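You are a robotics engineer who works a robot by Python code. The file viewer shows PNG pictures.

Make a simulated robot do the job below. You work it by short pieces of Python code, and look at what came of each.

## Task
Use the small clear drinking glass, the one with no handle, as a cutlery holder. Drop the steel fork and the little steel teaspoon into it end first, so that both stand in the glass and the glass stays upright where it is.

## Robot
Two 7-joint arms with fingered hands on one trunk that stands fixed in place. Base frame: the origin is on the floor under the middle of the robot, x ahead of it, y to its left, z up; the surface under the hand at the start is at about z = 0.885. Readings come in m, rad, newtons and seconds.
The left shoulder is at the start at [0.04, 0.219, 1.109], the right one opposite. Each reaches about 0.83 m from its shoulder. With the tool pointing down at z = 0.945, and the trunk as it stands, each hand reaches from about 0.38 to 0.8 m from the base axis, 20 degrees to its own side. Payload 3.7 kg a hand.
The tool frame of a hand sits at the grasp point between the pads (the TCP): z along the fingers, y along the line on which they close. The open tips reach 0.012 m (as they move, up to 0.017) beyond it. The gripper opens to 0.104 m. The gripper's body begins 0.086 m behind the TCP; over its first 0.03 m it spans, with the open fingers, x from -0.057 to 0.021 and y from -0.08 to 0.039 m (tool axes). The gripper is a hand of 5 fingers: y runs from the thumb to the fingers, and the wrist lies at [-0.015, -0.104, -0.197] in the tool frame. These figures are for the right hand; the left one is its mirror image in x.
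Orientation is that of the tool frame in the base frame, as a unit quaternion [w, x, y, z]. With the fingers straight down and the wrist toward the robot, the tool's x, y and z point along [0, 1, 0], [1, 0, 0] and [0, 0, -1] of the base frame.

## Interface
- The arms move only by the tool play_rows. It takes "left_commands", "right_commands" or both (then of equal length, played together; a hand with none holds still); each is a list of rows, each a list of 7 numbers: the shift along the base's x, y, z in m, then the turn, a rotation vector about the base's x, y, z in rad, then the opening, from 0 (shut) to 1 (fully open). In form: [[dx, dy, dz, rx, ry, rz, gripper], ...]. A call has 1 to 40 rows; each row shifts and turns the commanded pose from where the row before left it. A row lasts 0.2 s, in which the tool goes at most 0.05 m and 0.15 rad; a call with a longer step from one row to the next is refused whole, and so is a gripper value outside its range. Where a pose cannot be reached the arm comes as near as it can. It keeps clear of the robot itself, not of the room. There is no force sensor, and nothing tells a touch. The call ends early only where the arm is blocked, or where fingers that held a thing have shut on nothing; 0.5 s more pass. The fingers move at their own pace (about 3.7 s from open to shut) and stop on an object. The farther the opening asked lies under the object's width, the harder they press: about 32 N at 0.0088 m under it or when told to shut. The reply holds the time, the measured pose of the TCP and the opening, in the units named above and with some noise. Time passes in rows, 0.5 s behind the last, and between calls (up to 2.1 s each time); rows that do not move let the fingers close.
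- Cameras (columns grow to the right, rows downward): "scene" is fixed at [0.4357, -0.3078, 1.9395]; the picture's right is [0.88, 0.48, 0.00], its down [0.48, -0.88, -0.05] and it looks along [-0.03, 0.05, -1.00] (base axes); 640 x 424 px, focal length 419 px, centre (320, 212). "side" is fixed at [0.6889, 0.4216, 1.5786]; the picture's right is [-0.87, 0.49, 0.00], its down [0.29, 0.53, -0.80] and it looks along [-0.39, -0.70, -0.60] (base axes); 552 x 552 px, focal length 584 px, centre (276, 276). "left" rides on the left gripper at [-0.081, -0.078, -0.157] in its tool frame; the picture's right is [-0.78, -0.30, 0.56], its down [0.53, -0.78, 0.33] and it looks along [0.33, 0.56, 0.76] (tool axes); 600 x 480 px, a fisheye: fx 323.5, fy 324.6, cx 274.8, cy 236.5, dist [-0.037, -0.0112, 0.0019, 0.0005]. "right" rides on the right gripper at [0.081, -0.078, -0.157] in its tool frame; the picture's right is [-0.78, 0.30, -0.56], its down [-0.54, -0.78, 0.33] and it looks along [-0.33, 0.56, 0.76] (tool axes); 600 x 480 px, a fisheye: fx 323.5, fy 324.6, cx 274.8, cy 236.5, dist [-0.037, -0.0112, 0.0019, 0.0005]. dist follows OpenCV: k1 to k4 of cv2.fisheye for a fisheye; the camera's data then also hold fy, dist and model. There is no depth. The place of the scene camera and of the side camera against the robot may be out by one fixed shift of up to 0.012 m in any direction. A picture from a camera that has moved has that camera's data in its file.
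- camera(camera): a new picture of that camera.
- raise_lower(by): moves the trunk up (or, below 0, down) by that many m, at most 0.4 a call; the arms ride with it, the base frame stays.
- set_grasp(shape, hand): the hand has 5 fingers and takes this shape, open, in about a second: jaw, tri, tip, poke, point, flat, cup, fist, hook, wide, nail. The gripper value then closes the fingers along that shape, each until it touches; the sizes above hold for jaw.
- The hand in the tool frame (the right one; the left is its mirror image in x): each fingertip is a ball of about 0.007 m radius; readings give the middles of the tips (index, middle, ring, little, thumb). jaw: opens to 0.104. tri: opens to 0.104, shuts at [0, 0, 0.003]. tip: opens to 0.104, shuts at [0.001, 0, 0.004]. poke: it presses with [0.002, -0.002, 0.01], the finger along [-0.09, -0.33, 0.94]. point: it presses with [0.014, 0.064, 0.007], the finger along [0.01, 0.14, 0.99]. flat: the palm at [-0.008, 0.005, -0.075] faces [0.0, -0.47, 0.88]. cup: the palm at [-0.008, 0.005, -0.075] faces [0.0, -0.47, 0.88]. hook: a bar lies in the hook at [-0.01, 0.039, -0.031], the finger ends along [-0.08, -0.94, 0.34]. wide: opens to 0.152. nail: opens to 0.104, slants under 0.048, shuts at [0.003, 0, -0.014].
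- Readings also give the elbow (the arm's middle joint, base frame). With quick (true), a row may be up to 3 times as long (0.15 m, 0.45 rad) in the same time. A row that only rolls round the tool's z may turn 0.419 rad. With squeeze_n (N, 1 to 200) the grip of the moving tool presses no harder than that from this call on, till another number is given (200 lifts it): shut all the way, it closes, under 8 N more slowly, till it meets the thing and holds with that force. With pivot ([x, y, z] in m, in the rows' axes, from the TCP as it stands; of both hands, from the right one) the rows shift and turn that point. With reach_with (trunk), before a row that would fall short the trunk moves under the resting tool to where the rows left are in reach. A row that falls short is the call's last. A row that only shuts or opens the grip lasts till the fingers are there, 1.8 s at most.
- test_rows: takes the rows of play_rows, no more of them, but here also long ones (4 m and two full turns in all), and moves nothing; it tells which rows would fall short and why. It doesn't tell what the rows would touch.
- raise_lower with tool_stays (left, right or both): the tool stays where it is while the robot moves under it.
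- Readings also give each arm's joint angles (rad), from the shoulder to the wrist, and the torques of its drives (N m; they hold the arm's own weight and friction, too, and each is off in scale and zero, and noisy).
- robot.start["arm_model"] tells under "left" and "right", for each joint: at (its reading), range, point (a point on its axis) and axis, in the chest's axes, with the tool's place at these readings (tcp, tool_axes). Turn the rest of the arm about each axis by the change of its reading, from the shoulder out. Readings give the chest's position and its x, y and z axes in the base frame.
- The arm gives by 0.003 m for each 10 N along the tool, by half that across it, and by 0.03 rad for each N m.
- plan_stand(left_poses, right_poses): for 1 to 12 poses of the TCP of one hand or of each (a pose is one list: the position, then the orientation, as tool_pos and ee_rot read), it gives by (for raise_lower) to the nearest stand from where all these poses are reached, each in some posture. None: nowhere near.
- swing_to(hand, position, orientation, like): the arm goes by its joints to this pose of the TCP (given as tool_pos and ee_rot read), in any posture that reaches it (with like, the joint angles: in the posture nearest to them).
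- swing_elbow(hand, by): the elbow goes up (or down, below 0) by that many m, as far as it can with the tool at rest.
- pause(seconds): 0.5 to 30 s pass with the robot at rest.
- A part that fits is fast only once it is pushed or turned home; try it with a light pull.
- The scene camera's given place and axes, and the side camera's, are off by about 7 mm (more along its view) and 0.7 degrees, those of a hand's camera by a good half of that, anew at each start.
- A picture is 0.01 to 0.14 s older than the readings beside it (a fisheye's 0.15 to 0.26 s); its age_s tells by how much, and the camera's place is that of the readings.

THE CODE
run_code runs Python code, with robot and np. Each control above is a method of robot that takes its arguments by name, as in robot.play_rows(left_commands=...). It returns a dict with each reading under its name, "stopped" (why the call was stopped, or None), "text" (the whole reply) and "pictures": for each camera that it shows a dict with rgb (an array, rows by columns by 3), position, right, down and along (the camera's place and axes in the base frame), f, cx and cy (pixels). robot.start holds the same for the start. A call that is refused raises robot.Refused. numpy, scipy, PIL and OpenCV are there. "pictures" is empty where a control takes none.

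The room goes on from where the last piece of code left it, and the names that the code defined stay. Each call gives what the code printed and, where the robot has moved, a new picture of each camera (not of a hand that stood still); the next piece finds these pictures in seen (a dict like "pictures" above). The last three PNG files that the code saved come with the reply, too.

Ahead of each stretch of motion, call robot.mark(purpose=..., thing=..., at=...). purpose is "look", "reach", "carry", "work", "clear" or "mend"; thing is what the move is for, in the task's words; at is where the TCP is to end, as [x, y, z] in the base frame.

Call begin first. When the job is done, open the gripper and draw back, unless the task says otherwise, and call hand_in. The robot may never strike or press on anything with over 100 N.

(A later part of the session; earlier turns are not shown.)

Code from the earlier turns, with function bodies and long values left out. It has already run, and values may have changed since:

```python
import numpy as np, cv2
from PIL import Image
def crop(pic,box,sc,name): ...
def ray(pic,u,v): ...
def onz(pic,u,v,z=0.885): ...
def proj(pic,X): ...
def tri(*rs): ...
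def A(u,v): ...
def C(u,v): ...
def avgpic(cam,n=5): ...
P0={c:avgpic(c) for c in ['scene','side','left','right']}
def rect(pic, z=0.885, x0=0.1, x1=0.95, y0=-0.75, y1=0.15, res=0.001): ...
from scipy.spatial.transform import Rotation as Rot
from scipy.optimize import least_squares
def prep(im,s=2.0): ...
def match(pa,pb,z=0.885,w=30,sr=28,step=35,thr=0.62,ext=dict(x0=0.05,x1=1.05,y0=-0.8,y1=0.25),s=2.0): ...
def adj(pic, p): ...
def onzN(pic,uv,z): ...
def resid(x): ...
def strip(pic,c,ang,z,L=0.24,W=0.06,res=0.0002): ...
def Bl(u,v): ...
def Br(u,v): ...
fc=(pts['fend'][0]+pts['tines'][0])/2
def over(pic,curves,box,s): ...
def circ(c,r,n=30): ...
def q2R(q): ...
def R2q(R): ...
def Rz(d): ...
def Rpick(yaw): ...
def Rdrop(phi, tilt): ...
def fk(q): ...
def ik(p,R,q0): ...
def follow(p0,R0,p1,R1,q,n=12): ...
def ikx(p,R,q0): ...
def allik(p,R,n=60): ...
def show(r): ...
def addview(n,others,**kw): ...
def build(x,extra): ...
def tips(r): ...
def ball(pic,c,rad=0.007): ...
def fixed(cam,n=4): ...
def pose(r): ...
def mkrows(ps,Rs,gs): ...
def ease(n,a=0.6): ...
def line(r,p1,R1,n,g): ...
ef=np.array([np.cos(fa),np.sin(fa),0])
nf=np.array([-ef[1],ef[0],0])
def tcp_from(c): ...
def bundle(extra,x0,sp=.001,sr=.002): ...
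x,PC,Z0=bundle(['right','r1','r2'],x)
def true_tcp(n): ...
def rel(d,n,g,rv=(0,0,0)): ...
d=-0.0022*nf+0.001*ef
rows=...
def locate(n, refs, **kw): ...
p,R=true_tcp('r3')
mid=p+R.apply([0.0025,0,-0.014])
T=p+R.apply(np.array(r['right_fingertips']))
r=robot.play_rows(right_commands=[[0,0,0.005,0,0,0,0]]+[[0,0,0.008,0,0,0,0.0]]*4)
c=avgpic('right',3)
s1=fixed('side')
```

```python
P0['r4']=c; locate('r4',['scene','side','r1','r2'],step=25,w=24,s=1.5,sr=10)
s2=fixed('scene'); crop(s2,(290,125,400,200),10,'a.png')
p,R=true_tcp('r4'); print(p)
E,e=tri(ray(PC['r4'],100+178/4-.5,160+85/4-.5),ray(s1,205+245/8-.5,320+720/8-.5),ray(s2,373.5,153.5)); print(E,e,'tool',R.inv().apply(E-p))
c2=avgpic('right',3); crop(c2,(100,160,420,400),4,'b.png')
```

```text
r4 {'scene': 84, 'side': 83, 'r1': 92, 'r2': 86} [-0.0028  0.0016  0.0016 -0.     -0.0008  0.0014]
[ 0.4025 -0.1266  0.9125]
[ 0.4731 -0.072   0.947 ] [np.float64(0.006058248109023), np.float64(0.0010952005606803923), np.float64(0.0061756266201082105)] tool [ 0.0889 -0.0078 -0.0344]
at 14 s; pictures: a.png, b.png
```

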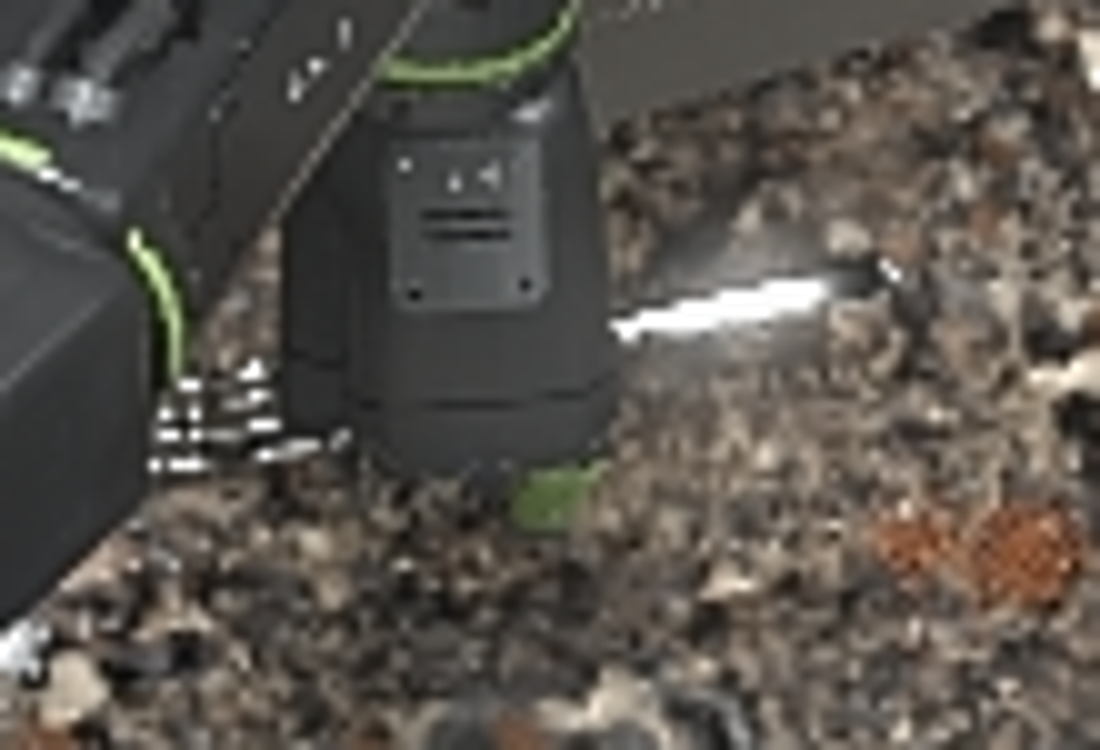

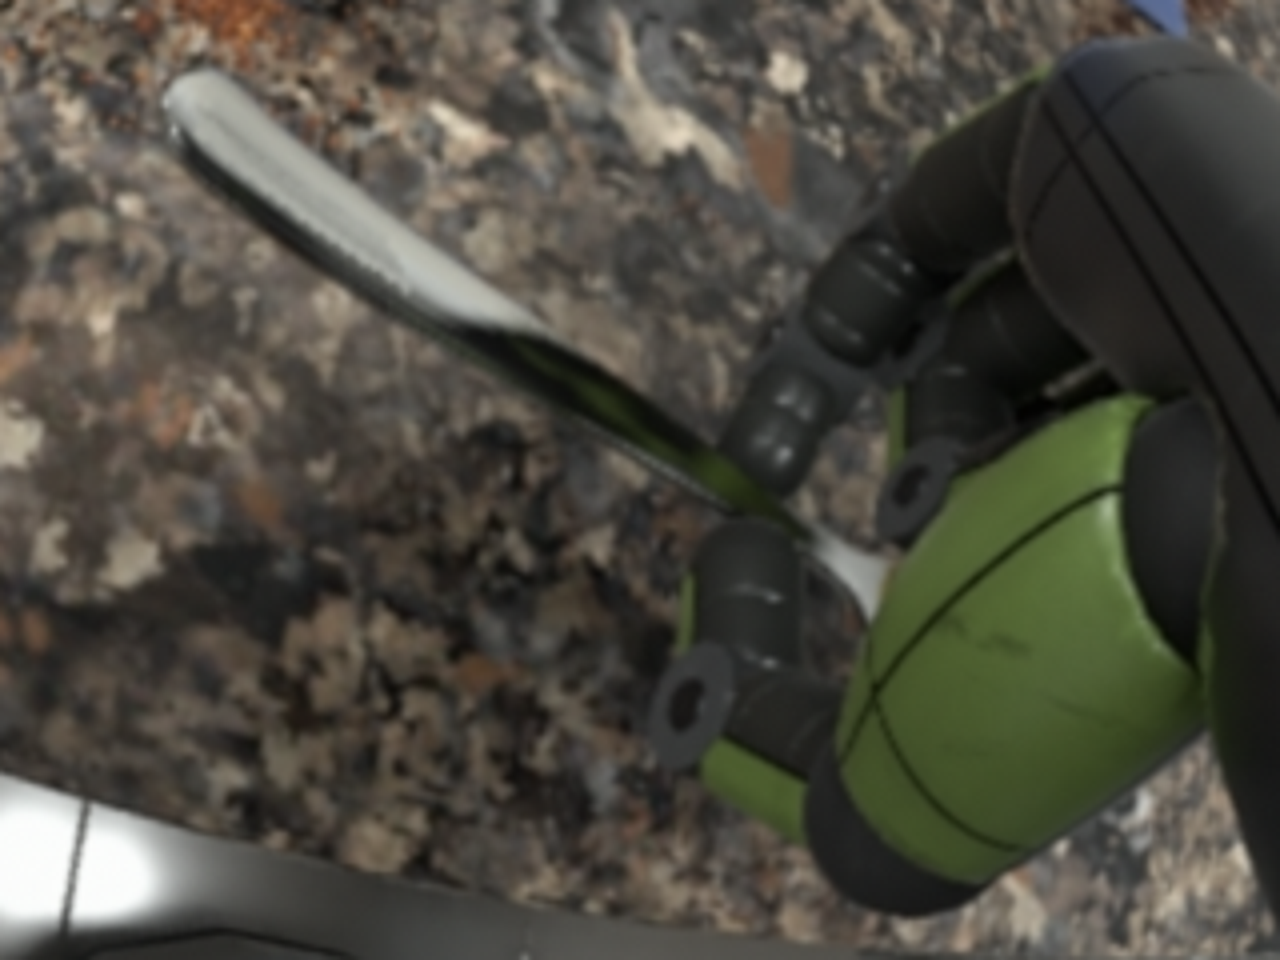

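```python
E,e=tri(ray(PC['r4'],100+178/4-.5,160+88/4-.5),ray(s1,205+245/8-.5,320+720/8-.5),ray(s2,290+895/10-.5,125+270/10-.5)); print(E,e,'tool',R.inv().apply(E-p))
pin=p+R.apply([0.003,-0.002,-0.015]); d=(E-pin); print(np.linalg.norm(d),np.degrees(np.arcsin(d[2]/np.linalg.norm(d))))
for z in (0.886,0.895,0.905,0.915): 
    X=onz(s2,290+160/10-.5,125+423/10-.5,z); print(X,np.linalg.norm(X-E),R.inv().apply(X-p))
l2=fixed('left'); crop(l2,(420,250,600,420),6,'a.png')
```

```text
[ 0.4761 -0.0663  0.9539] [np.float64(0.0013693965694757556), np.float64(0.001106297445412798), np.float64(0.0007895265213964755)] tool [ 0.0944 -0.011  -0.0414]
0.09557780490013612 16.032563536694585
[ 0.3325 -0.1725  0.886 ] 0.1910420386709932 [-0.0838  0.0008  0.0265]
[ 0.3334 -0.1736  0.895 ] 0.1879886067177023 [-0.0836  0.0022  0.0175]
[ 0.3344 -0.1749  0.905 ] 0.18506440002567934 [-0.0834  0.0038  0.0075]
[ 0.3354 -0.1762  0.915 ] 0.18265614704193273 [-0.0833  0.0055 -0.0025]
at 14 s; pictures: a.png
```

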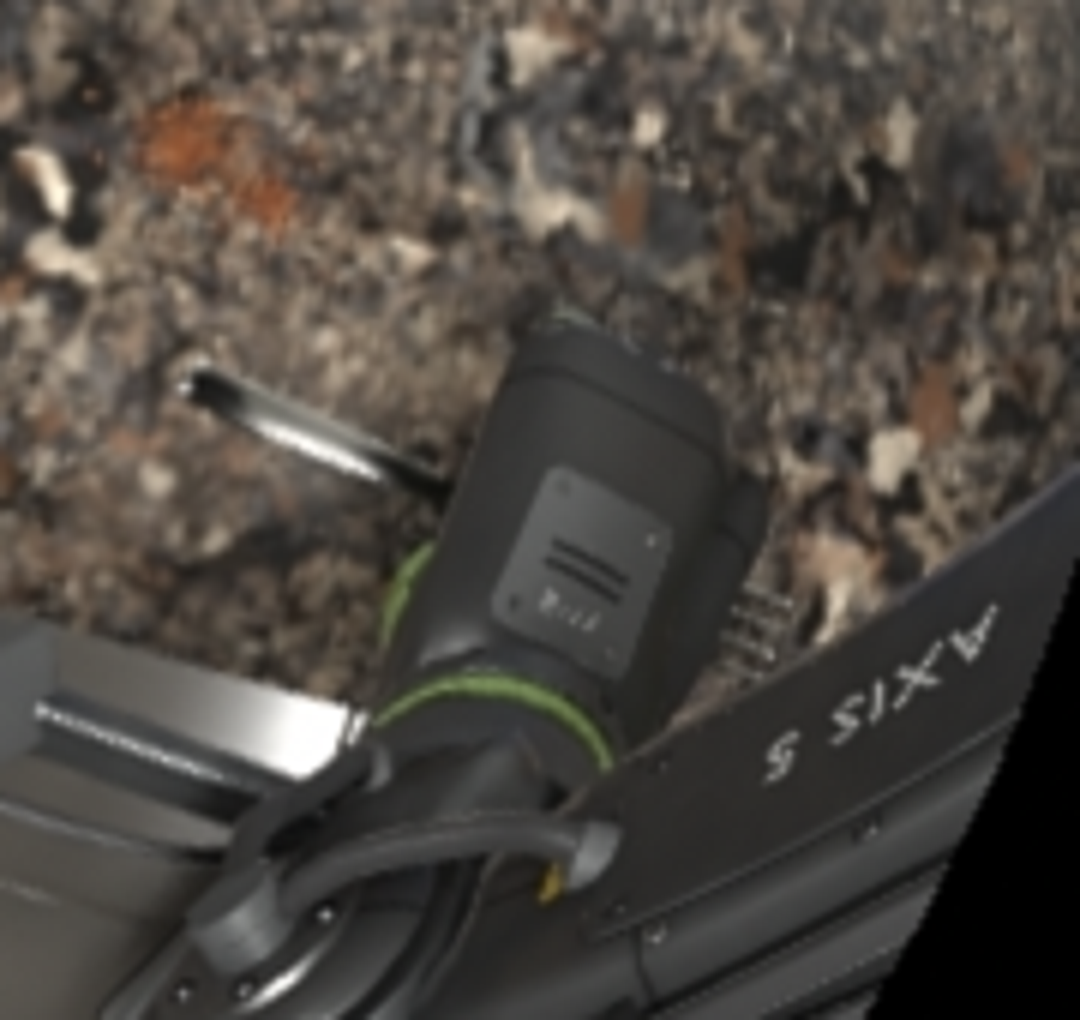

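```python
sc,sd=PC['scene'],PC['side']
G,e=tri(ray(sc,230+455/8-.5,280+400/8-.5),ray(sd,70+420/8-.5,190+355/8-.5)); print('rim',G,e)
cs=[circ(G,0.039),circ([G[0],G[1],Z0],0.035)]
Image.fromarray(np.hstack([over(sc,cs,(255,290,325,370),8),over(PC['r1'],cs,(350,105,430,185),8),over(PC['r2'],cs,(395,75,475,155),8)])).save('c.png')
def bez(P_,s):
    P_=[np.array(p,float) for p in P_]
    while len(P_)>1: P_=[a*(1-s)+b*s for a,b in zip(P_[:-1],P_[1:])]
    return P_[0]
def sim(ps,Rs,q,every=4):
    for i,(p,R) in enumerate(zip(ps,Rs)):
        q,e=ik(p,R,q)
        if i%every==0 or i==len(ps)-1: j=fk(q)[2]; print(i,p.round(3),q.round(2),round(e,3),'elb',j[3].round(2),'wr',j[5].round(2))
    return q
def maxstep(rows): a=np.array(rows); return np.linalg.norm(a[:,:3],axis=1).max(),np.linalg.norm(a[:,3:6],axis=1).max()
pinT=np.array([0.003,-0.002,-0.015]); endT=np.array([0.0944,-0.011,-0.0414]); tinT=pinT+0.103*np.array([-0.962,0.09,0.258])
p0,R0=pose(r)
for dl in (-15,0,15):
    R1=Rdrop(-147.5+dl,-60); u=R1.apply(endT-tinT); u/=np.linalg.norm(u)
    print('lean',np.degrees(np.arccos(u[2])),'az',np.degrees(np.arctan2(u[1],u[0])))
    p1=np.array([G[0],G[1],1.005])-0.008*np.array([u[0],u[1],0])/np.hypot(u[0],u[1])-R1.apply(tinT)
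    n=20; s=ease(n); rv=(R1*R0.inv()).as_rotvec()
    ps=[bez([p0,p0+[0.005,-0.03,0.13],p1+[-0.01,0.16,0.01],p1],k) for k in s]; Rs=[Rot.from_rotvec(rv*(3*k*k-2*k**3))*R0 for k in s]
    rows=mkrows(ps,Rs,0.0); print(maxstep(rows)); sim(ps+[p1-[0,0,0.09]],Rs+[R1],np.array(r['right_joint angles']),5)
    print(robot.test_rows(right_commands=rows+[[0,0,-0.03,0,0,0,0]]*3)['text'])
```

```text
rim [ 0.4796 -0.5344  0.9756] [np.float64(0.0005504978816809456), np.float64(0.000550497881680926)]
lean 15.37319159168403 az 37.80908485151471
(np.float64(0.033193162113677094), np.float64(0.10426996809249378))
0 [ 0.403 -0.126  0.916] [ 2.14  0.3  -2.15  2.09  1.56 -1.55  2.64] 0.0 elb [ 0.31 -0.3   1.27] wr [ 0.33 -0.05  1.11]
5 [ 0.414 -0.162  0.984] [ 2.3   0.48 -2.12  2.16  1.58 -1.59  2.55] 0.0 elb [ 0.26 -0.35  1.3 ] wr [ 0.33 -0.09  1.18]
10 [ 0.453 -0.275  1.058] [ 2.52  0.99 -2.22  2.3   1.22 -1.54  2.5 ] 0.0 elb [ 0.16 -0.47  1.26] wr [ 0.31 -0.22  1.22]
15 [ 0.494 -0.424  1.092] [ 2.58  1.55 -2.28  2.19  0.81 -1.26  2.27] 0.0 elb [ 0.06 -0.54  1.12] wr [ 0.3  -0.38  1.19]
20 [ 0.507 -0.521  1.094] [ 2.59  1.7  -2.26  1.95  0.82 -1.02  2.03] 0.0 elb [ 0.04 -0.54  1.08] wr [ 0.31 -0.47  1.18]
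21 [ 0.507 -0.521  1.004] [ 2.54  1.79 -2.46  1.98  0.57 -0.85  2.2 ] 0.001 elb [ 0.02 -0.53  1.05] wr [ 0.31 -0.47  1.09]
every row is in reach
right fingertips at the last pose, as now bent (base frame): [[0.5, -0.531, 1.014], [0.455, -0.537, 1.025], [0.441, -0.538, 1.014], [0.43, -0.541, 1.007], [0.492, -0.516, 1.013]]
lean 15.37319159168403 az 52.809084851514726
(np.float64(0.03250886785946858), np.float64(0.10129680861461342))
0 [ 0.403 -0.126  0.916] [ 2.14  0.3  -2.15  2.09  1.56 -1.55  2.64] 0.0 elb [ 0.31 -0.3   1.27] wr [ 0.33 -0.05  1.11]
5 [ 0.414 -0.161  0.984] [ 2.31  0.49 -2.11  2.17  1.57 -1.58  2.53] 0.0 elb [ 0.26 -0.35  1.29] wr [ 0.33 -0.09  1.18]
10 [ 0.451 -0.272  1.058] [ 2.51  1.09 -2.19  2.31  1.22 -1.46  2.33] 0.0 elb [ 0.14 -0.49  1.23] wr [ 0.3  -0.24  1.22]
15 [ 0.49  -0.418  1.092] [ 2.57  1.66 -2.2   2.12  1.01 -1.07  1.91] 0.0 elb [ 0.04 -0.54  1.09] wr [ 0.29 -0.42  1.2 ]
20 [ 0.503 -0.514  1.094] [ 2.57  1.76 -2.19  1.84  1.18 -0.85  1.57] 0.0 elb [ 0.03 -0.53  1.07] wr [ 0.3  -0.52  1.18]
21 [ 0.503 -0.514  1.004] [ 2.53  1.86 -2.38  1.86  1.01 -0.64  1.63] 0.0 elb [ 0.01 -0.53  1.04] wr [ 0.3  -0.52  1.09]
every row is in reach
right fingertips at the last pose, as now bent (base frame): [[0.498, -0.526, 1.014], [0.457, -0.543, 1.025], [0.443, -0.548, 1.014], [0.433, -0.553, 1.007], [0.487, -0.513, 1.013]]
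lean 15.373191591684009 az 67.80908485151473
(np.float64(0.03190715569968304), np.float64(0.103985132723395))
0 [ 0.403 -0.126  0.916] [ 2.14  0.3  -2.15  2.09  1.56 -1.55  2.64] 0.0 elb [ 0.31 -0.3   1.27] wr [ 0.33 -0.05  1.11]
5 [ 0.413 -0.161  0.984] [ 2.31  0.51 -2.11  2.17  1.56 -1.56  2.5 ] 0.0 elb [ 0.26 -0.36  1.29] wr [ 0.33 -0.1   1.18]
10 [ 0.448 -0.269  1.058] [ 2.51  1.18 -2.16  2.3   1.25 -1.38  2.15] 0.0 elb [ 0.13 -0.51  1.21] wr [ 0.3  -0.27  1.22]
15 [ 0.484 -0.414  1.092] [ 2.55  1.71 -2.15  2.    1.32 -0.94  1.49] 0.0 elb [ 0.03 -0.54  1.08] wr [ 0.29 -0.46  1.2 ]
20 [ 0.497 -0.509  1.094] [ 2.59  1.75 -2.2   1.66  1.66 -0.82  1.02] 0.0 elb [ 0.03 -0.53  1.07] wr [ 0.3  -0.57  1.18]
21 [ 0.497 -0.509  1.004] [ 2.55  1.84 -2.38  1.68  1.67 -0.61  0.91] 0.0 elb [ 0.01 -0.53  1.04] wr [ 0.3  -0.57  1.09]
every row is in reach
right fingertips at the last pose, as now bent (base frame): [[0.495, -0.522, 1.014], [0.459, -0.549, 1.025], [0.447, -0.557, 1.014], [0.439, -0.565, 1.007], [0.481, -0.512, 1.013]]
at 14 s; pictures: scene, side, c.png
```

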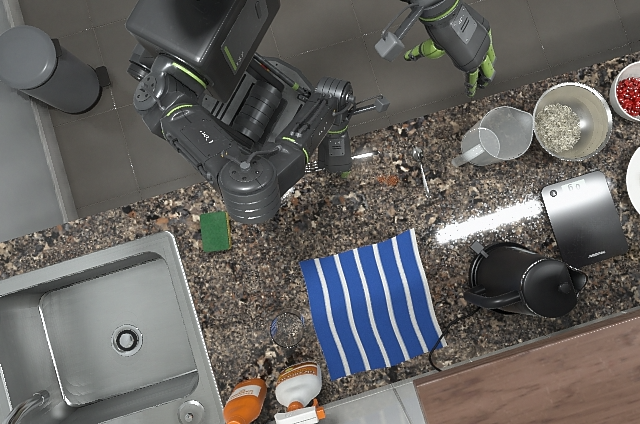

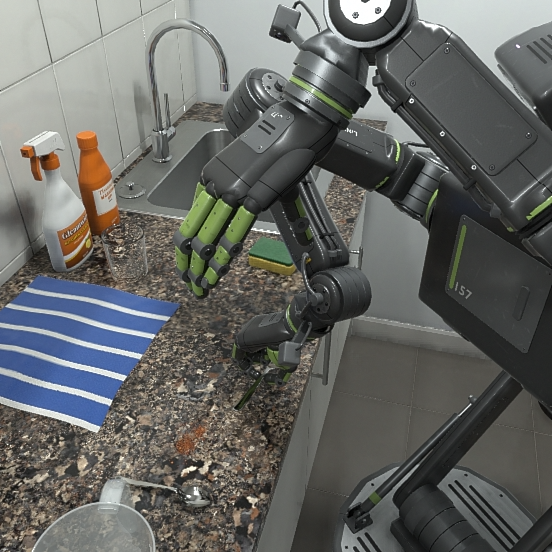

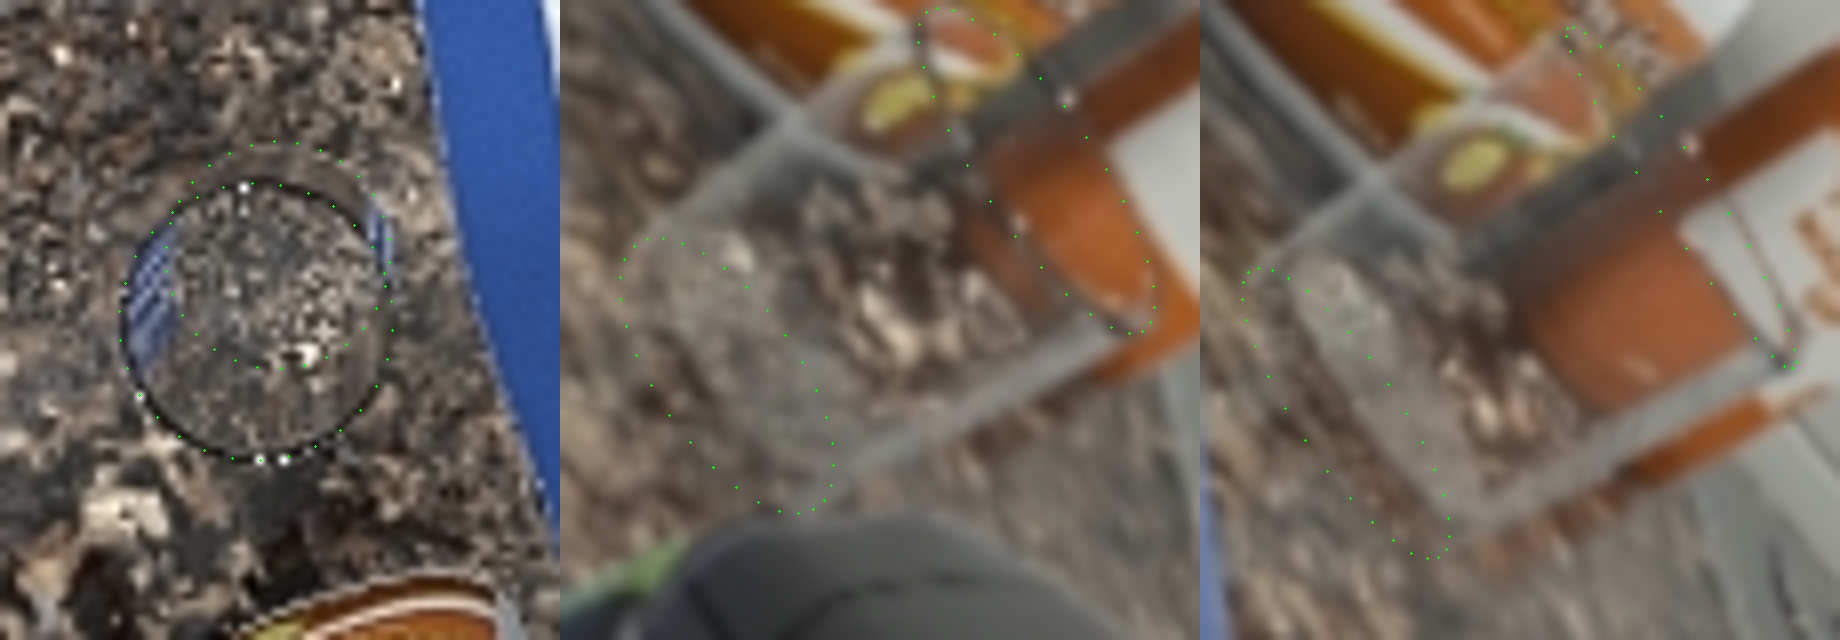

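```python
R1=Rdrop(-147.5-18,-58)
p1=np.array([G[0]+0.008,G[1]+0.012,1.107])-R1.apply(pinT)
n=22; s=ease(n,0.75); rv=(R1*R0.inv()).as_rotvec()
ps=[bez([p0,p0+[0.005,-0.03,0.13],p1+[-0.01,0.16,0.015],p1],k) for k in s]; Rs=[Rot.from_rotvec(rv*(3*k*k-2*k**3))*R0 for k in s]
rows=mkrows(ps,Rs,0.0); print(maxstep(rows),p1)
robot.mark(purpose='carry',thing='steel fork',at=[0.505,-0.525,1.005])
r=robot.play_rows(right_commands=rows); show(r)
P0['r5']=avgpic('right',3); crop(P0['r5'],(100,100,500,440),3,'b.png')
s1=fixed('side'); crop(s1,(40,70,240,300),5,'c.png')
s2=fixed('scene'); crop(s2,(230,270,350,390),8,'a.png')
```

```text
(np.float64(0.03184886065337498), np.float64(0.09842207879279365)) [ 0.4989 -0.5215  1.0965]
stopped None t 18.9
  right_tool_pos [0.4995, -0.5225, 1.0961]
  right_ee_rot [-0.059, 0.867, 0.108, 0.482]
  right_width 0.0024
  right_fingertips [[0.0035, 0.0054, -0.0143], [-0.0083, -0.0017, -0.0576], [-0.0249, -0.0041, -0.0647], [-0.0366, -0.006, -0.0706], [0.0036, -0.0106, -0.016]]
  right_joint angles [2.515, 1.686, -2.164, 1.99, 0.796, -1.126, 2.079]
  right_joint torques [8.98, -7.33, 8.5, 0.66, -1.1, 0.55, -0.04]
  right_elbow [0.0355, -0.5355, 1.0855]
  chest position [0.002, -0.0017, 1.1078]
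at 19 s; pictures: scene, right, side, b.png, c.png, a.png
```

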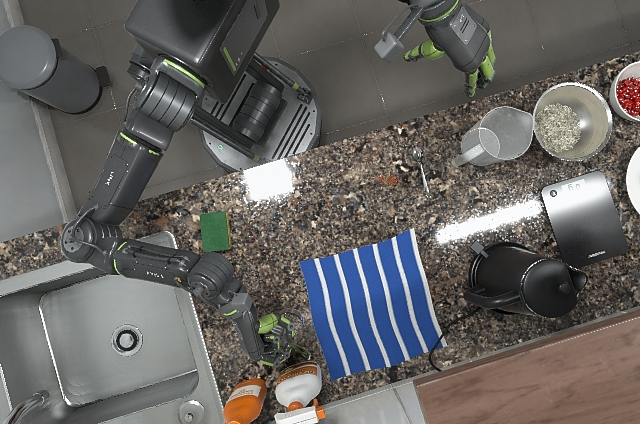

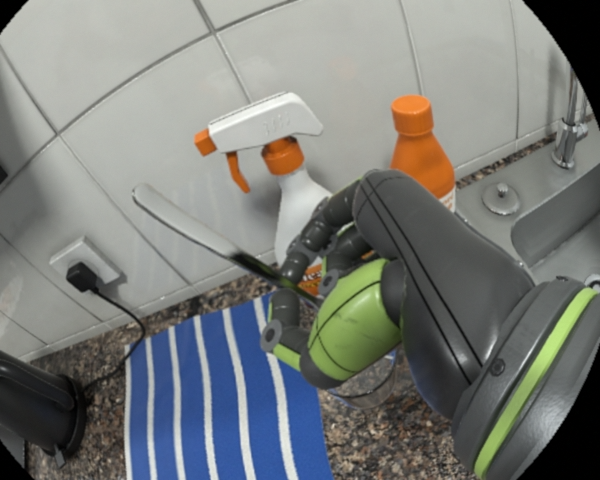

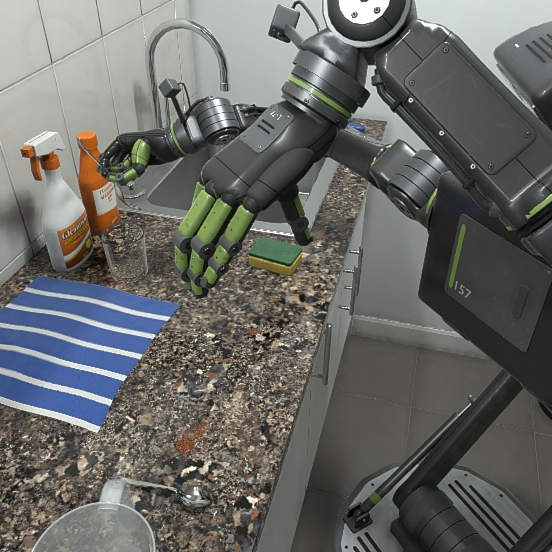

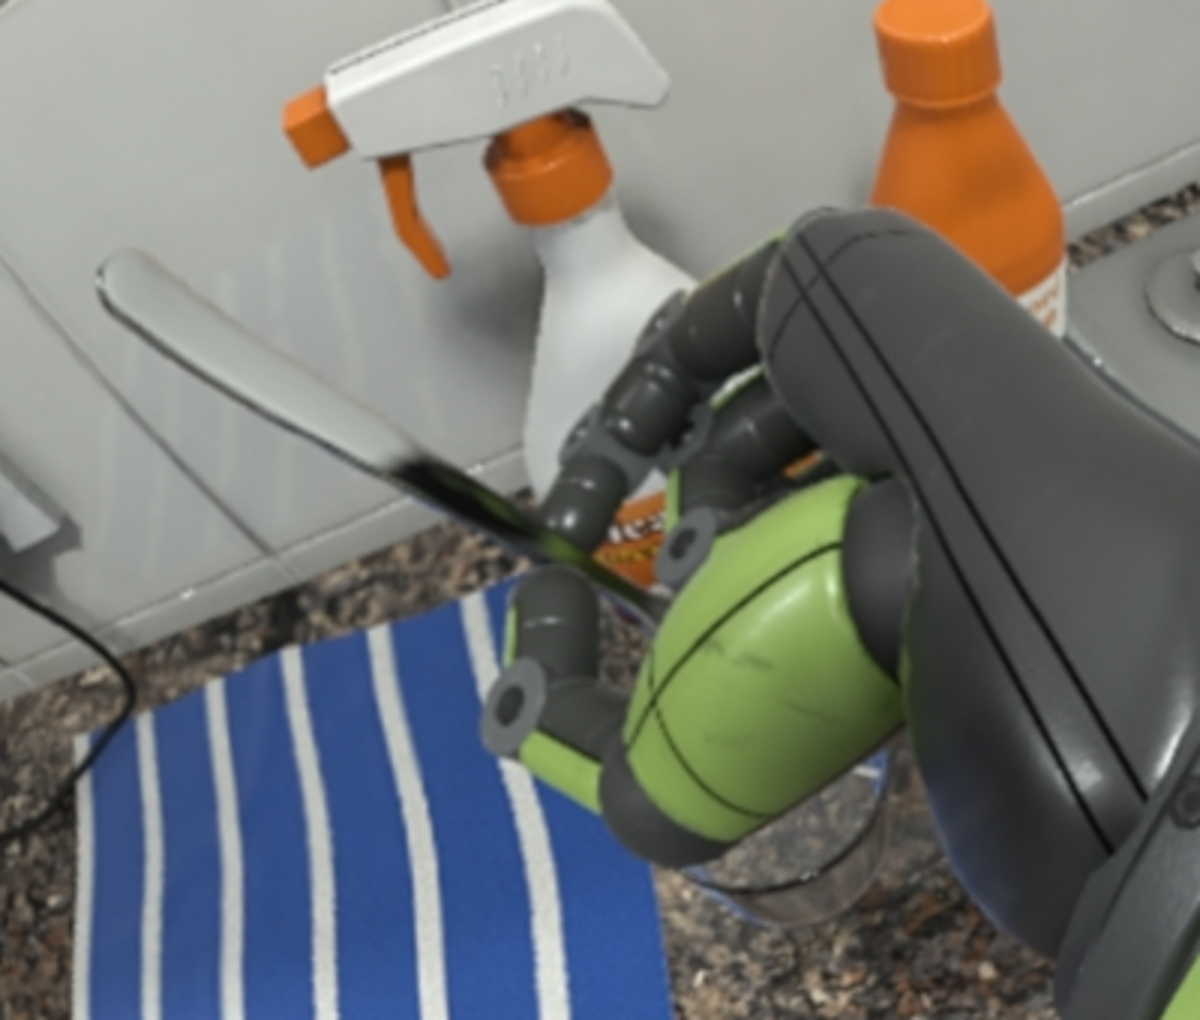

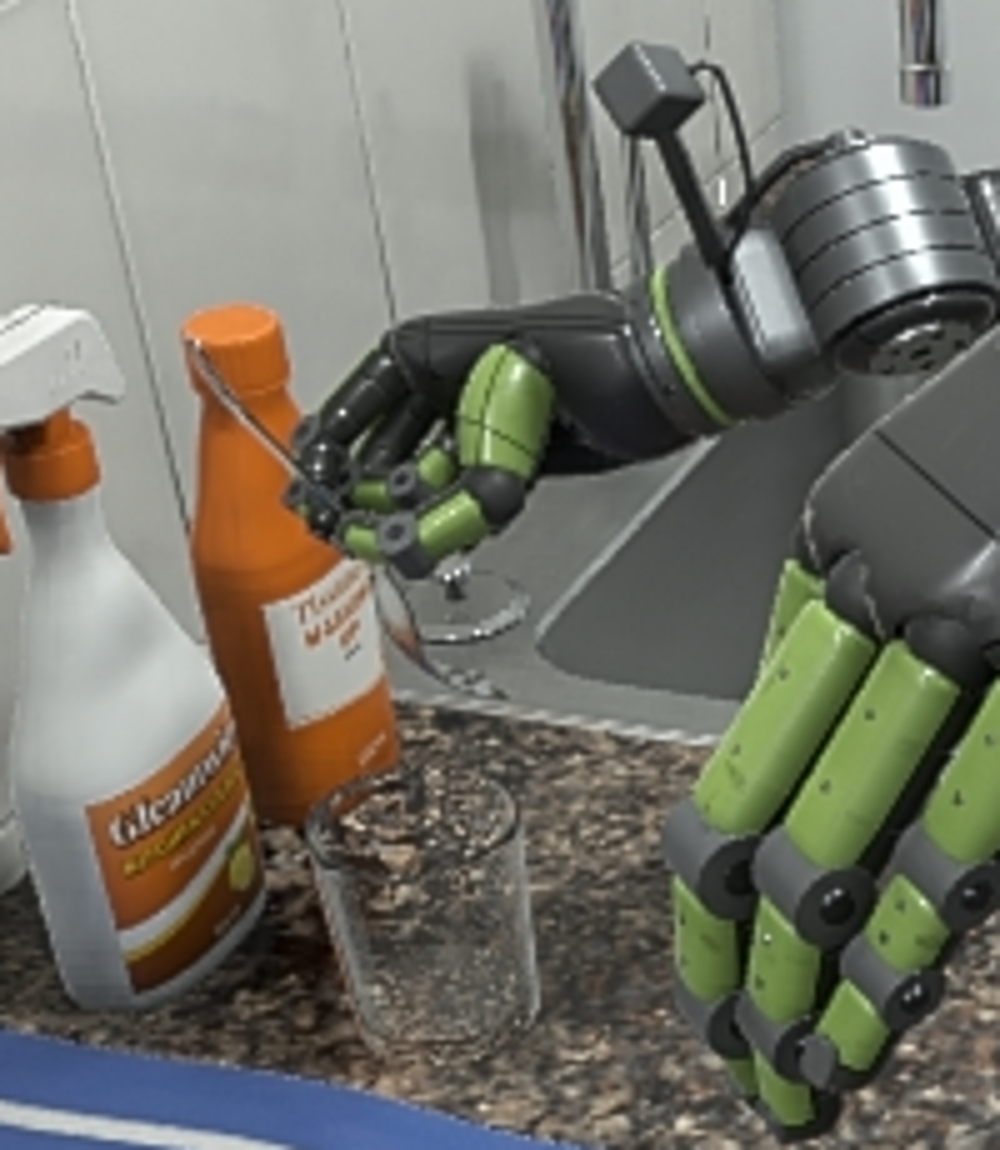

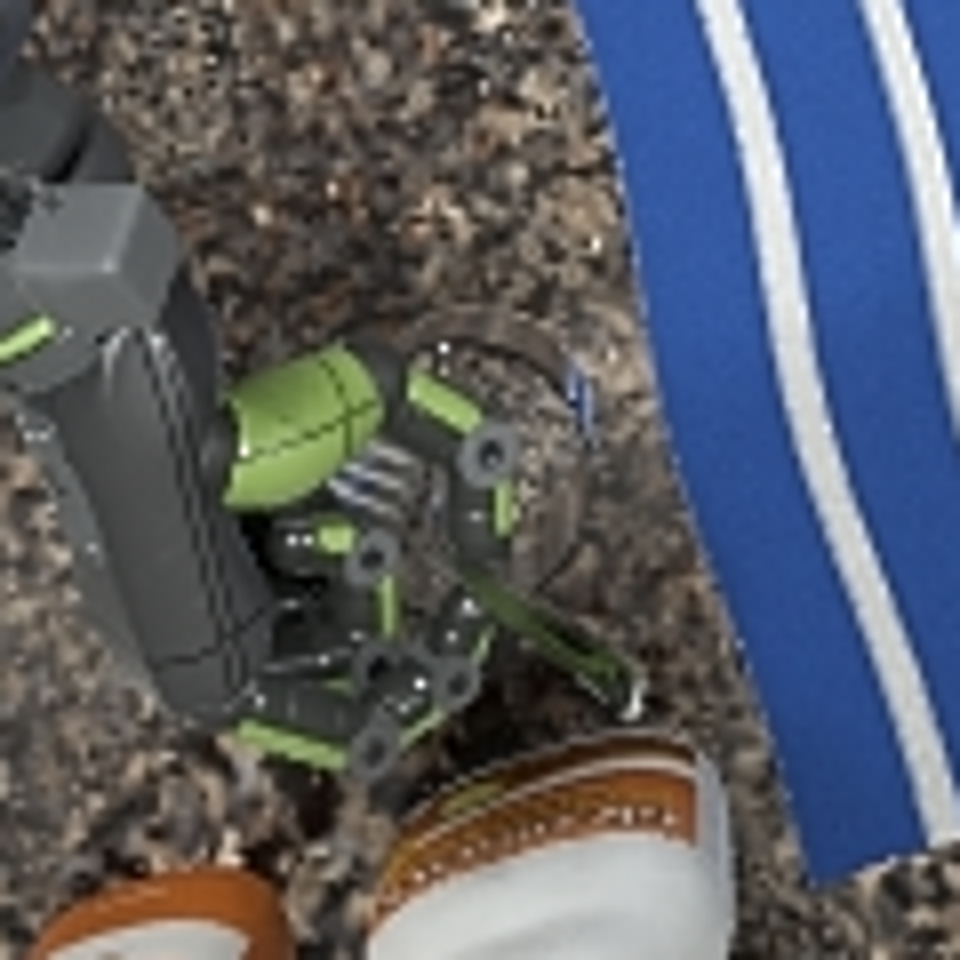

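```python
p,R=pose(r); PC['r5']=adj(P0['r5'],x[18:24])
E,e=tri(ray(PC['r5'],100+108/3-.5,100+262/3-.5),ray(s1,40+190/5-.5,70+345/5-.5),ray(s2,230+638/8-.5,270+703/8-.5)); print('end',E,np.array(e),R.inv().apply(E-p))
Tn,e=tri(ray(s1,40+495/5-.5,70+685/5-.5),ray(s2,230+350/8-.5,270+455/8-.5)); print('tines',Tn,np.array(e),R.inv().apply(Tn-p),np.linalg.norm(E-Tn))
u=(E-Tn)/np.linalg.norm(E-Tn); print('lean',np.degrees(np.arccos(u[2])),'az',np.degrees(np.arctan2(u[1],u[0])),'rel',Tn-G,'pinch',p+R.apply(pinT))
Image.fromarray(over(s1,[circ(G,0.039),Tn[None],E[None]],(70,130,170,290),8)).save('c.png')
Image.fromarray(over(PC['r5'],[circ(G,0.039),circ([G[0],G[1],Z0],0.035),Tn[None]],(290,290,430,430),7)).save('b.png')
```

```text
end [ 0.529  -0.5076  1.19  ] [0.0019 0.0023 0.0006] [ 0.0968 -0.0071 -0.0222]
tines [ 0.4458 -0.5283  1.0281] [0.0032 0.0032] [-0.086  -0.0076 -0.0096] 0.18319061079006102
lean 27.910036838799517 az 14.00212149189966 rel [-0.0339  0.006   0.0525] pinch [ 0.4882 -0.5233  1.1066]
at 19 s; pictures: c.png, b.png
```

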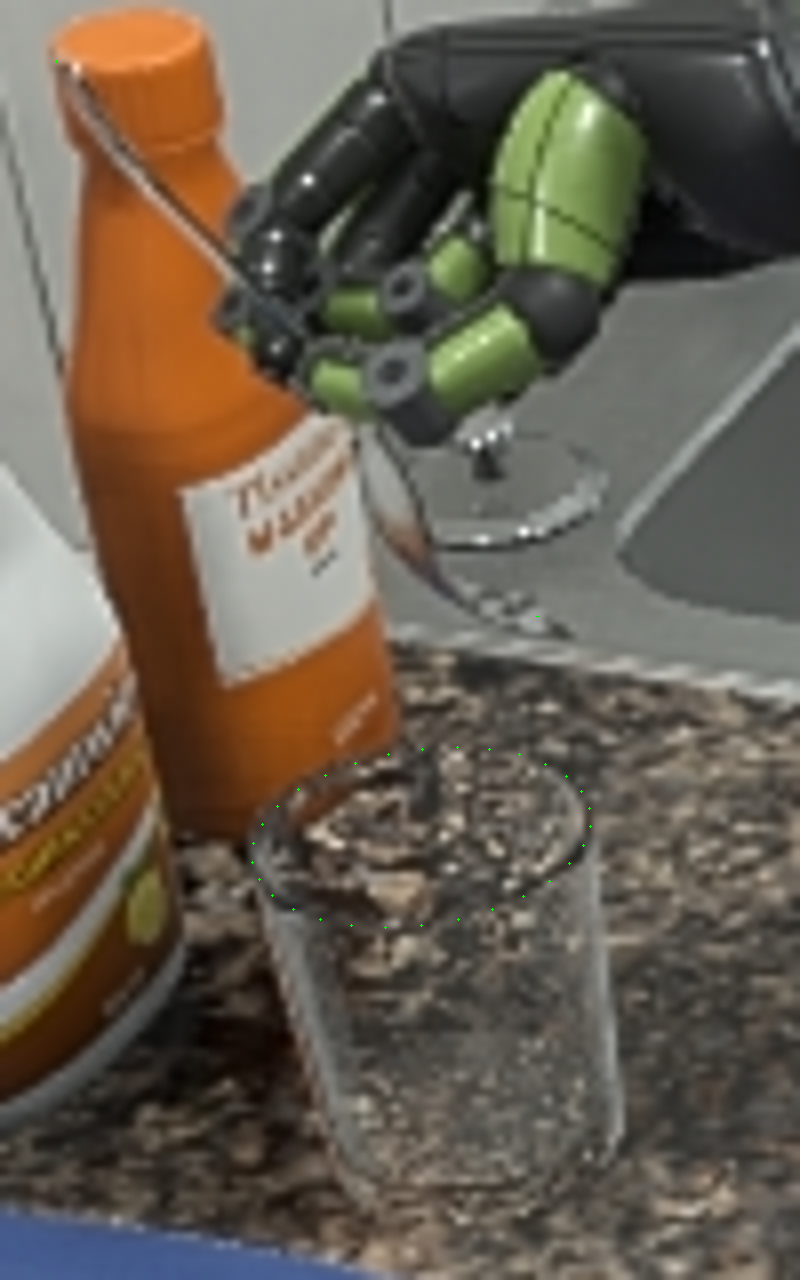

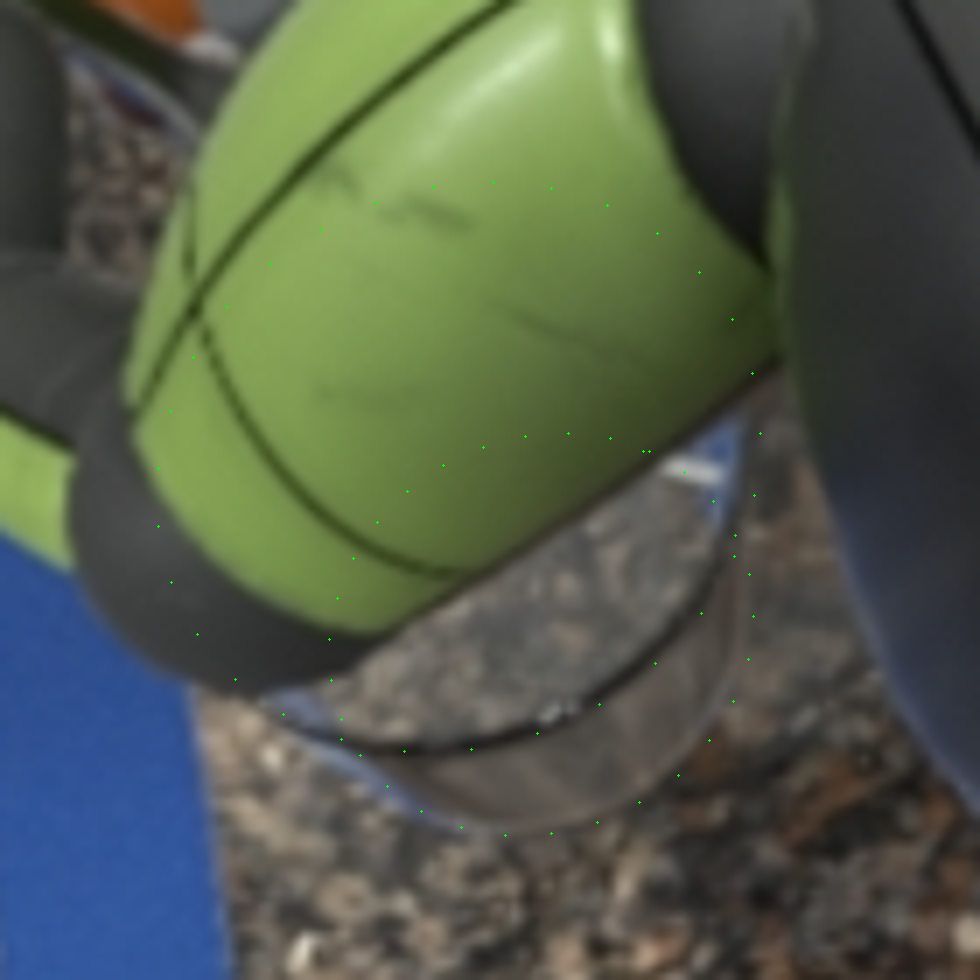

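```python
t1,e=tri(ray(s1,140.1,208.5),ray(PC['r5'],392.6,357.4)); print(t1,e,R.inv().apply(t1-p))
tinT=np.array([-0.099,0.0,-0.013]); p0,R0=pose(r); T0=p0+R0.apply(tinT); print(T0-G)
R1=Rdrop(-165.5,-66); a=np.array([np.cos(np.radians(14.5)),np.sin(np.radians(14.5)),0])
dz=R1.apply(pinT-tinT)[2]
T1=np.array([G[0],G[1],1.019-dz])-0.011*a
n=12; s=ease(n,0.7); rv=(R1*R0.inv()).as_rotvec()
Ts=[bez([T0,np.array([G[0],G[1],1.012])+0.012*a,np.array([G[0],G[1],0.985])+0.004*a,T1],k) for k in s]
Rs=[Rot.from_rotvec(rv*(1-(1-k)**2))*R0 for k in s]; ps=[t-Rr_.apply(tinT) for t,Rr_ in zip(Ts,Rs)]
for t,pp in zip(Ts,ps): print(t-G,pp)
rows=mkrows(ps,Rs,0.0); print(maxstep(rows)); print(robot.test_rows(right_commands=rows)['text'])
```

```text
[ 0.4389 -0.531   1.0205] [np.float64(0.0004817997207421204), np.float64(0.0004817997207421357)] [-0.0963 -0.0067 -0.0118]
[-0.0415 -0.0037  0.0433]
[-0.0415 -0.0037  0.0433] [ 0.4995 -0.5225  1.0961]
[-0.0356 -0.003   0.0424] [ 0.5046 -0.5219  1.0959]
[-0.0271 -0.002   0.0406] [ 0.5119 -0.5212  1.095 ]
[-0.018  -0.0009  0.0374] [ 0.5195 -0.5204  1.093 ]
[-0.0099  0.      0.0324] [ 0.526  -0.5199  1.0892]
[-0.004   0.0006  0.0254] [ 0.5303 -0.5197  1.0834]
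[-0.0007  0.0007  0.0163] [ 0.5322 -0.5199  1.0752]
[0.     0.0004 0.0051] [ 0.5319 -0.5205  1.0648]
[-0.0012 -0.0002 -0.0075] [ 0.5298 -0.5212  1.0527]
[-0.0036 -0.0009 -0.0207] [ 0.5269 -0.5221  1.0398]
[-0.0065 -0.0017 -0.0333] [ 0.5238 -0.5229  1.0274]
[-0.009  -0.0023 -0.0437] [ 0.5212 -0.5236  1.017 ]
[-0.0106 -0.0028 -0.0506] [ 0.5195 -0.5241  1.0102]
(np.float64(0.013241553965773345), np.float64(0.020486338970700558))
every row is in reach
right fingertips at the last pose, as now bent (base frame): [[0.51, -0.533, 1.019], [0.465, -0.537, 1.026], [0.451, -0.538, 1.013], [0.441, -0.539, 1.005], [0.504, -0.517, 1.019]]
at 19 s; pictures: scene, side
```

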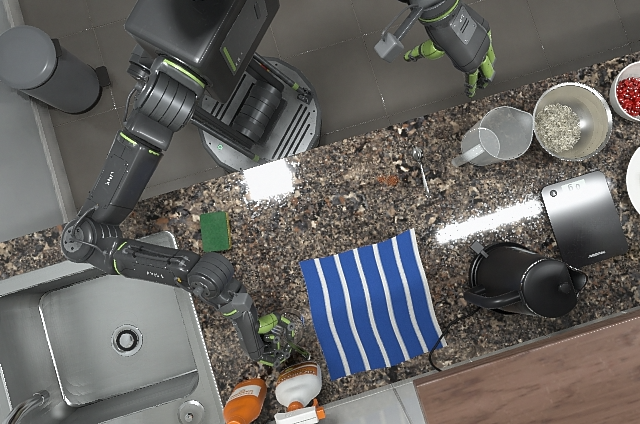

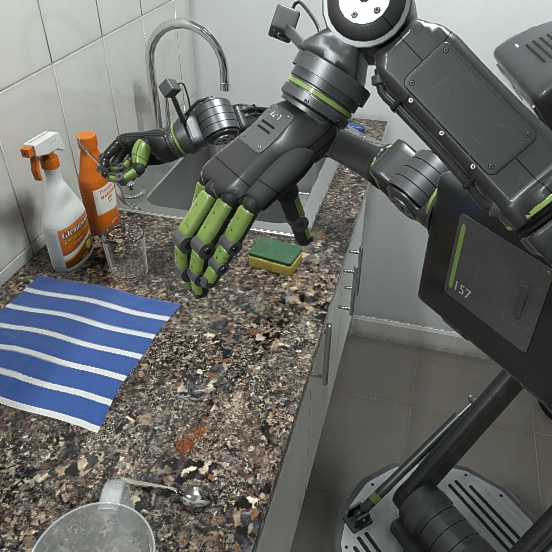

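```python
for k in range(4): rows[k+1][1]+=0.0005
r=robot.play_rows(right_commands=rows); show(r)
P0['r6']=avgpic('right',3); PC['r6']=adj(P0['r6'],x[18:24])
s1=fixed('side'); s2=fixed('scene')
cs=[circ(G,0.039),circ([G[0],G[1],Z0],0.035)]
Image.fromarray(over(s1,cs,(60,150,200,300),7)).save('c.png')
Image.fromarray(over(s2,cs,(230,270,350,390),8)).save('a.png')
```

```text
stopped None t 21.7
  right_tool_pos [0.5198, -0.522, 1.01]
  right_ee_rot [-0.072, 0.833, 0.105, 0.539]
  right_width 0.0024
  right_fingertips [[0.0035, 0.0054, -0.0143], [-0.0083, -0.0017, -0.0576], [-0.0249, -0.0041, -0.0647], [-0.0366, -0.006, -0.0706], [0.0036, -0.0106, -0.016]]
  right_joint angles [2.133, 1.696, -2.183, 1.981, 0.375, -0.789, 2.562]
  right_joint torques [9.12, -4.8, 8.79, 1.07, -0.97, 0.23, -0.07]
  right_elbow [0.0252, -0.5368, 1.0868]
  chest position [0.0019, -0.0018, 1.1077]
at 22 s; pictures: scene, right, side, c.png, a.png
```

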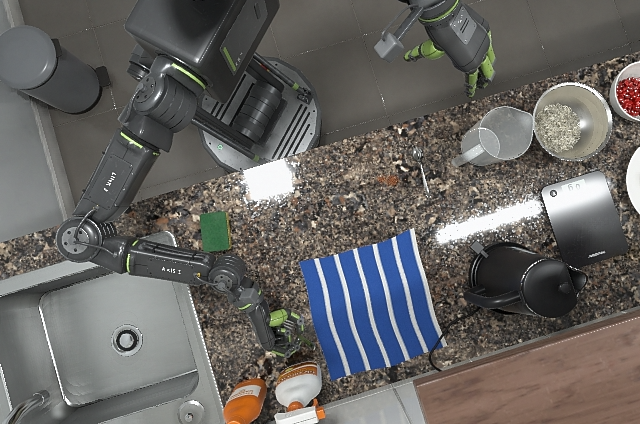

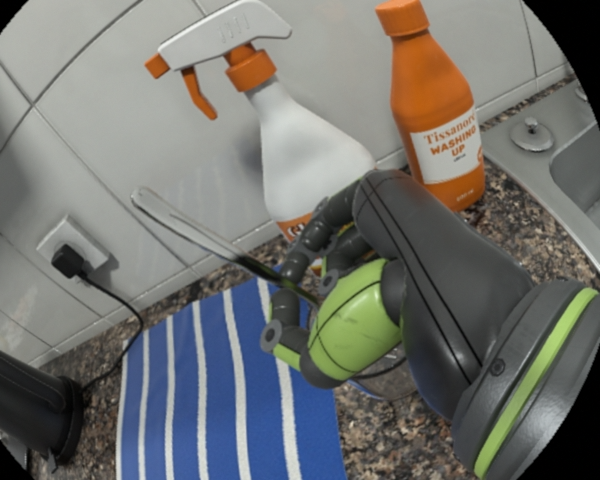

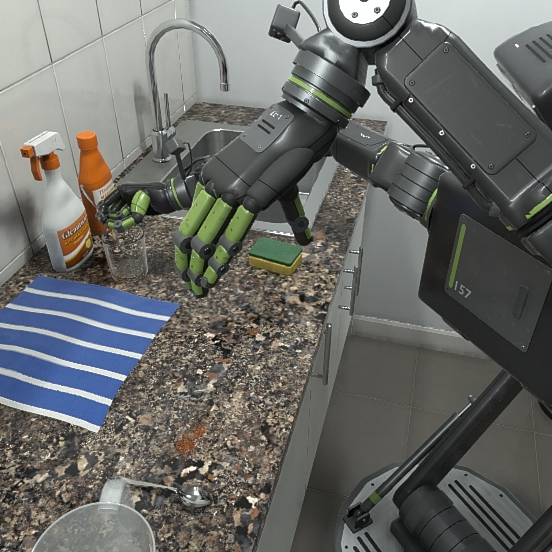

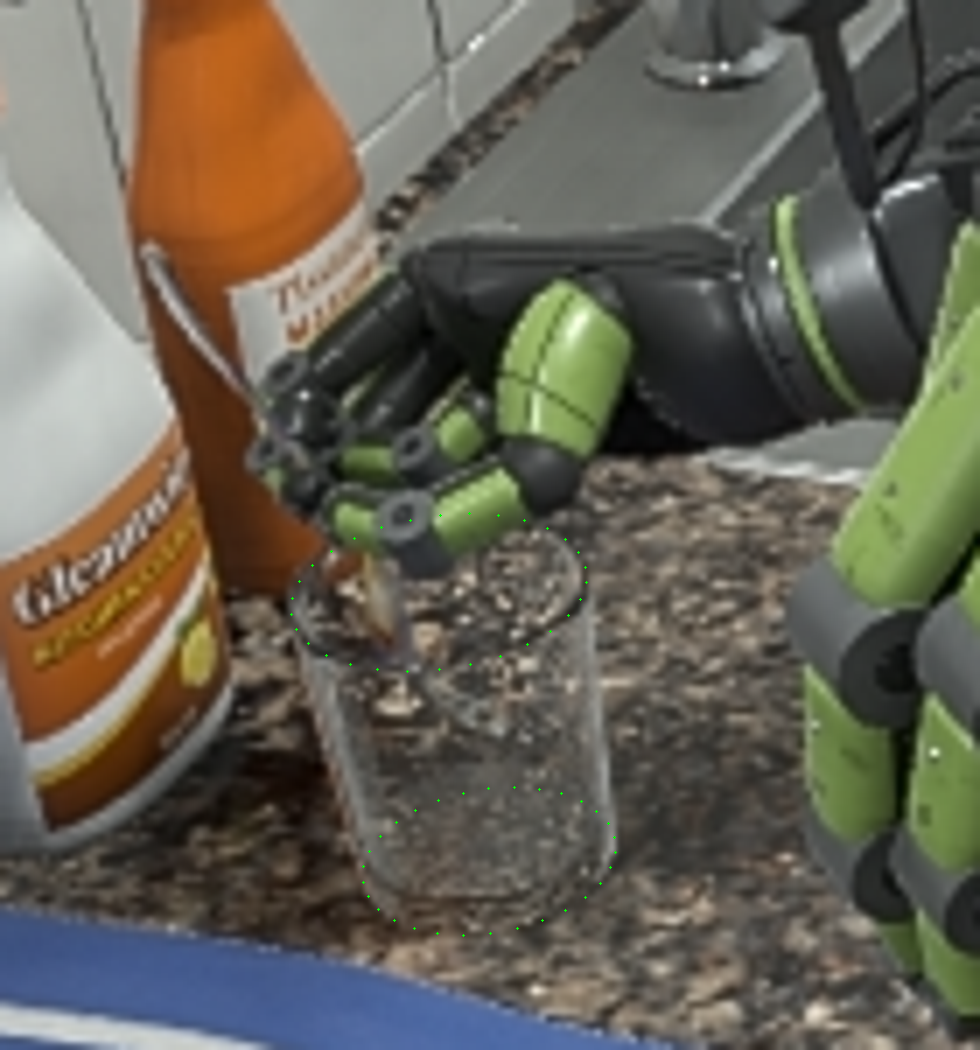

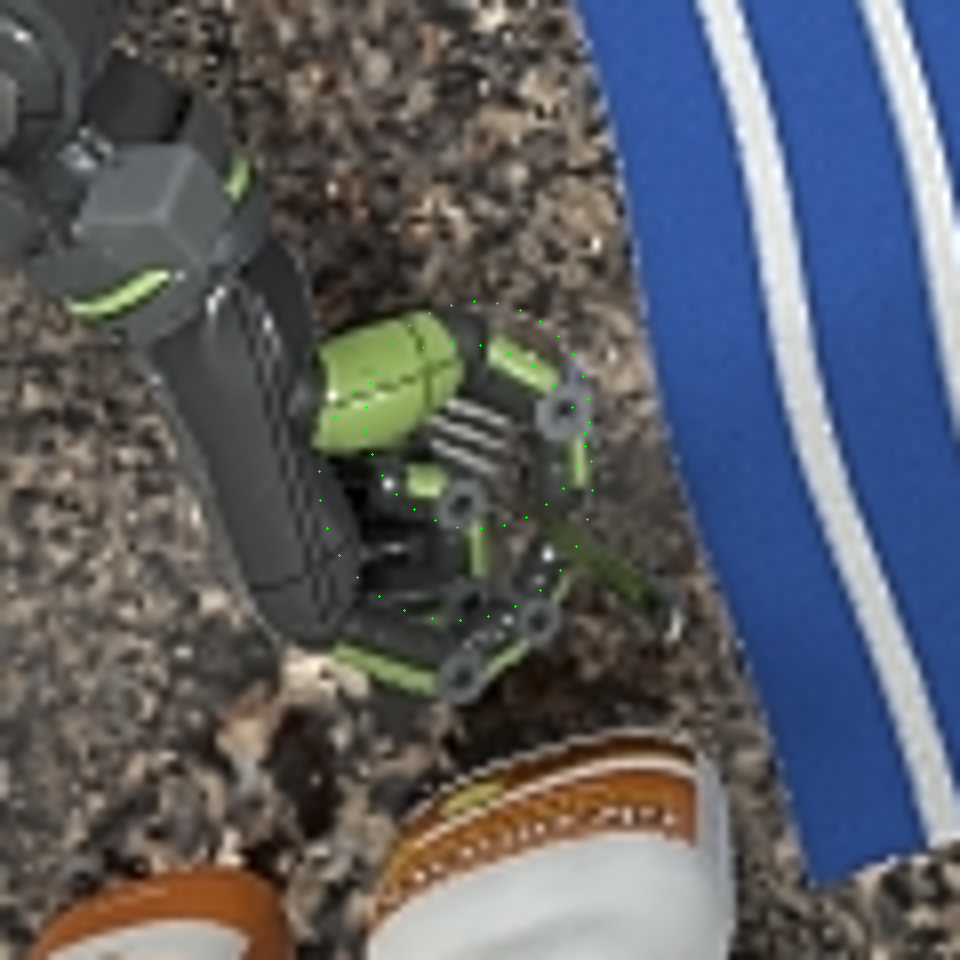

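```python
robot.mark(purpose='clear',thing='steel fork',at=[0.52,-0.522,1.01])
r=robot.play_rows(right_commands=[[0,0,0,0,0,0,0.2]]); show(r)
P0['r7']=avgpic('right',3); PC['r7']=adj(P0['r7'],x[18:24])
s1=fixed('side'); s2=fixed('scene')
Image.fromarray(over(s1,cs,(60,150,200,300),7)).save('c.png')
Image.fromarray(over(s2,cs,(230,270,350,390),8)).save('a.png')
```

```text
stopped None t 23.0
  right_tool_pos [0.52, -0.5217, 1.0105]
  right_ee_rot [-0.072, 0.833, 0.105, 0.539]
  right_width 0.0223
  right_fingertips [[0.0014, 0.0178, -0.0139], [-0.0083, -0.0045, -0.0489], [-0.024, -0.0062, -0.0585], [-0.0368, -0.0082, -0.0642], [0.0029, -0.0178, -0.0152]]
  right_joint angles [2.133, 1.695, -2.182, 1.981, 0.377, -0.789, 2.56]
  right_joint torques [8.88, -4.59, 8.7, 0.56, -0.96, 0.26, -0.12]
  right_elbow [0.0282, -0.5344, 1.0867]
  chest position [0.0019, -0.0017, 1.1077]
at 23 s; pictures: scene, right, side, c.png, a.png
```

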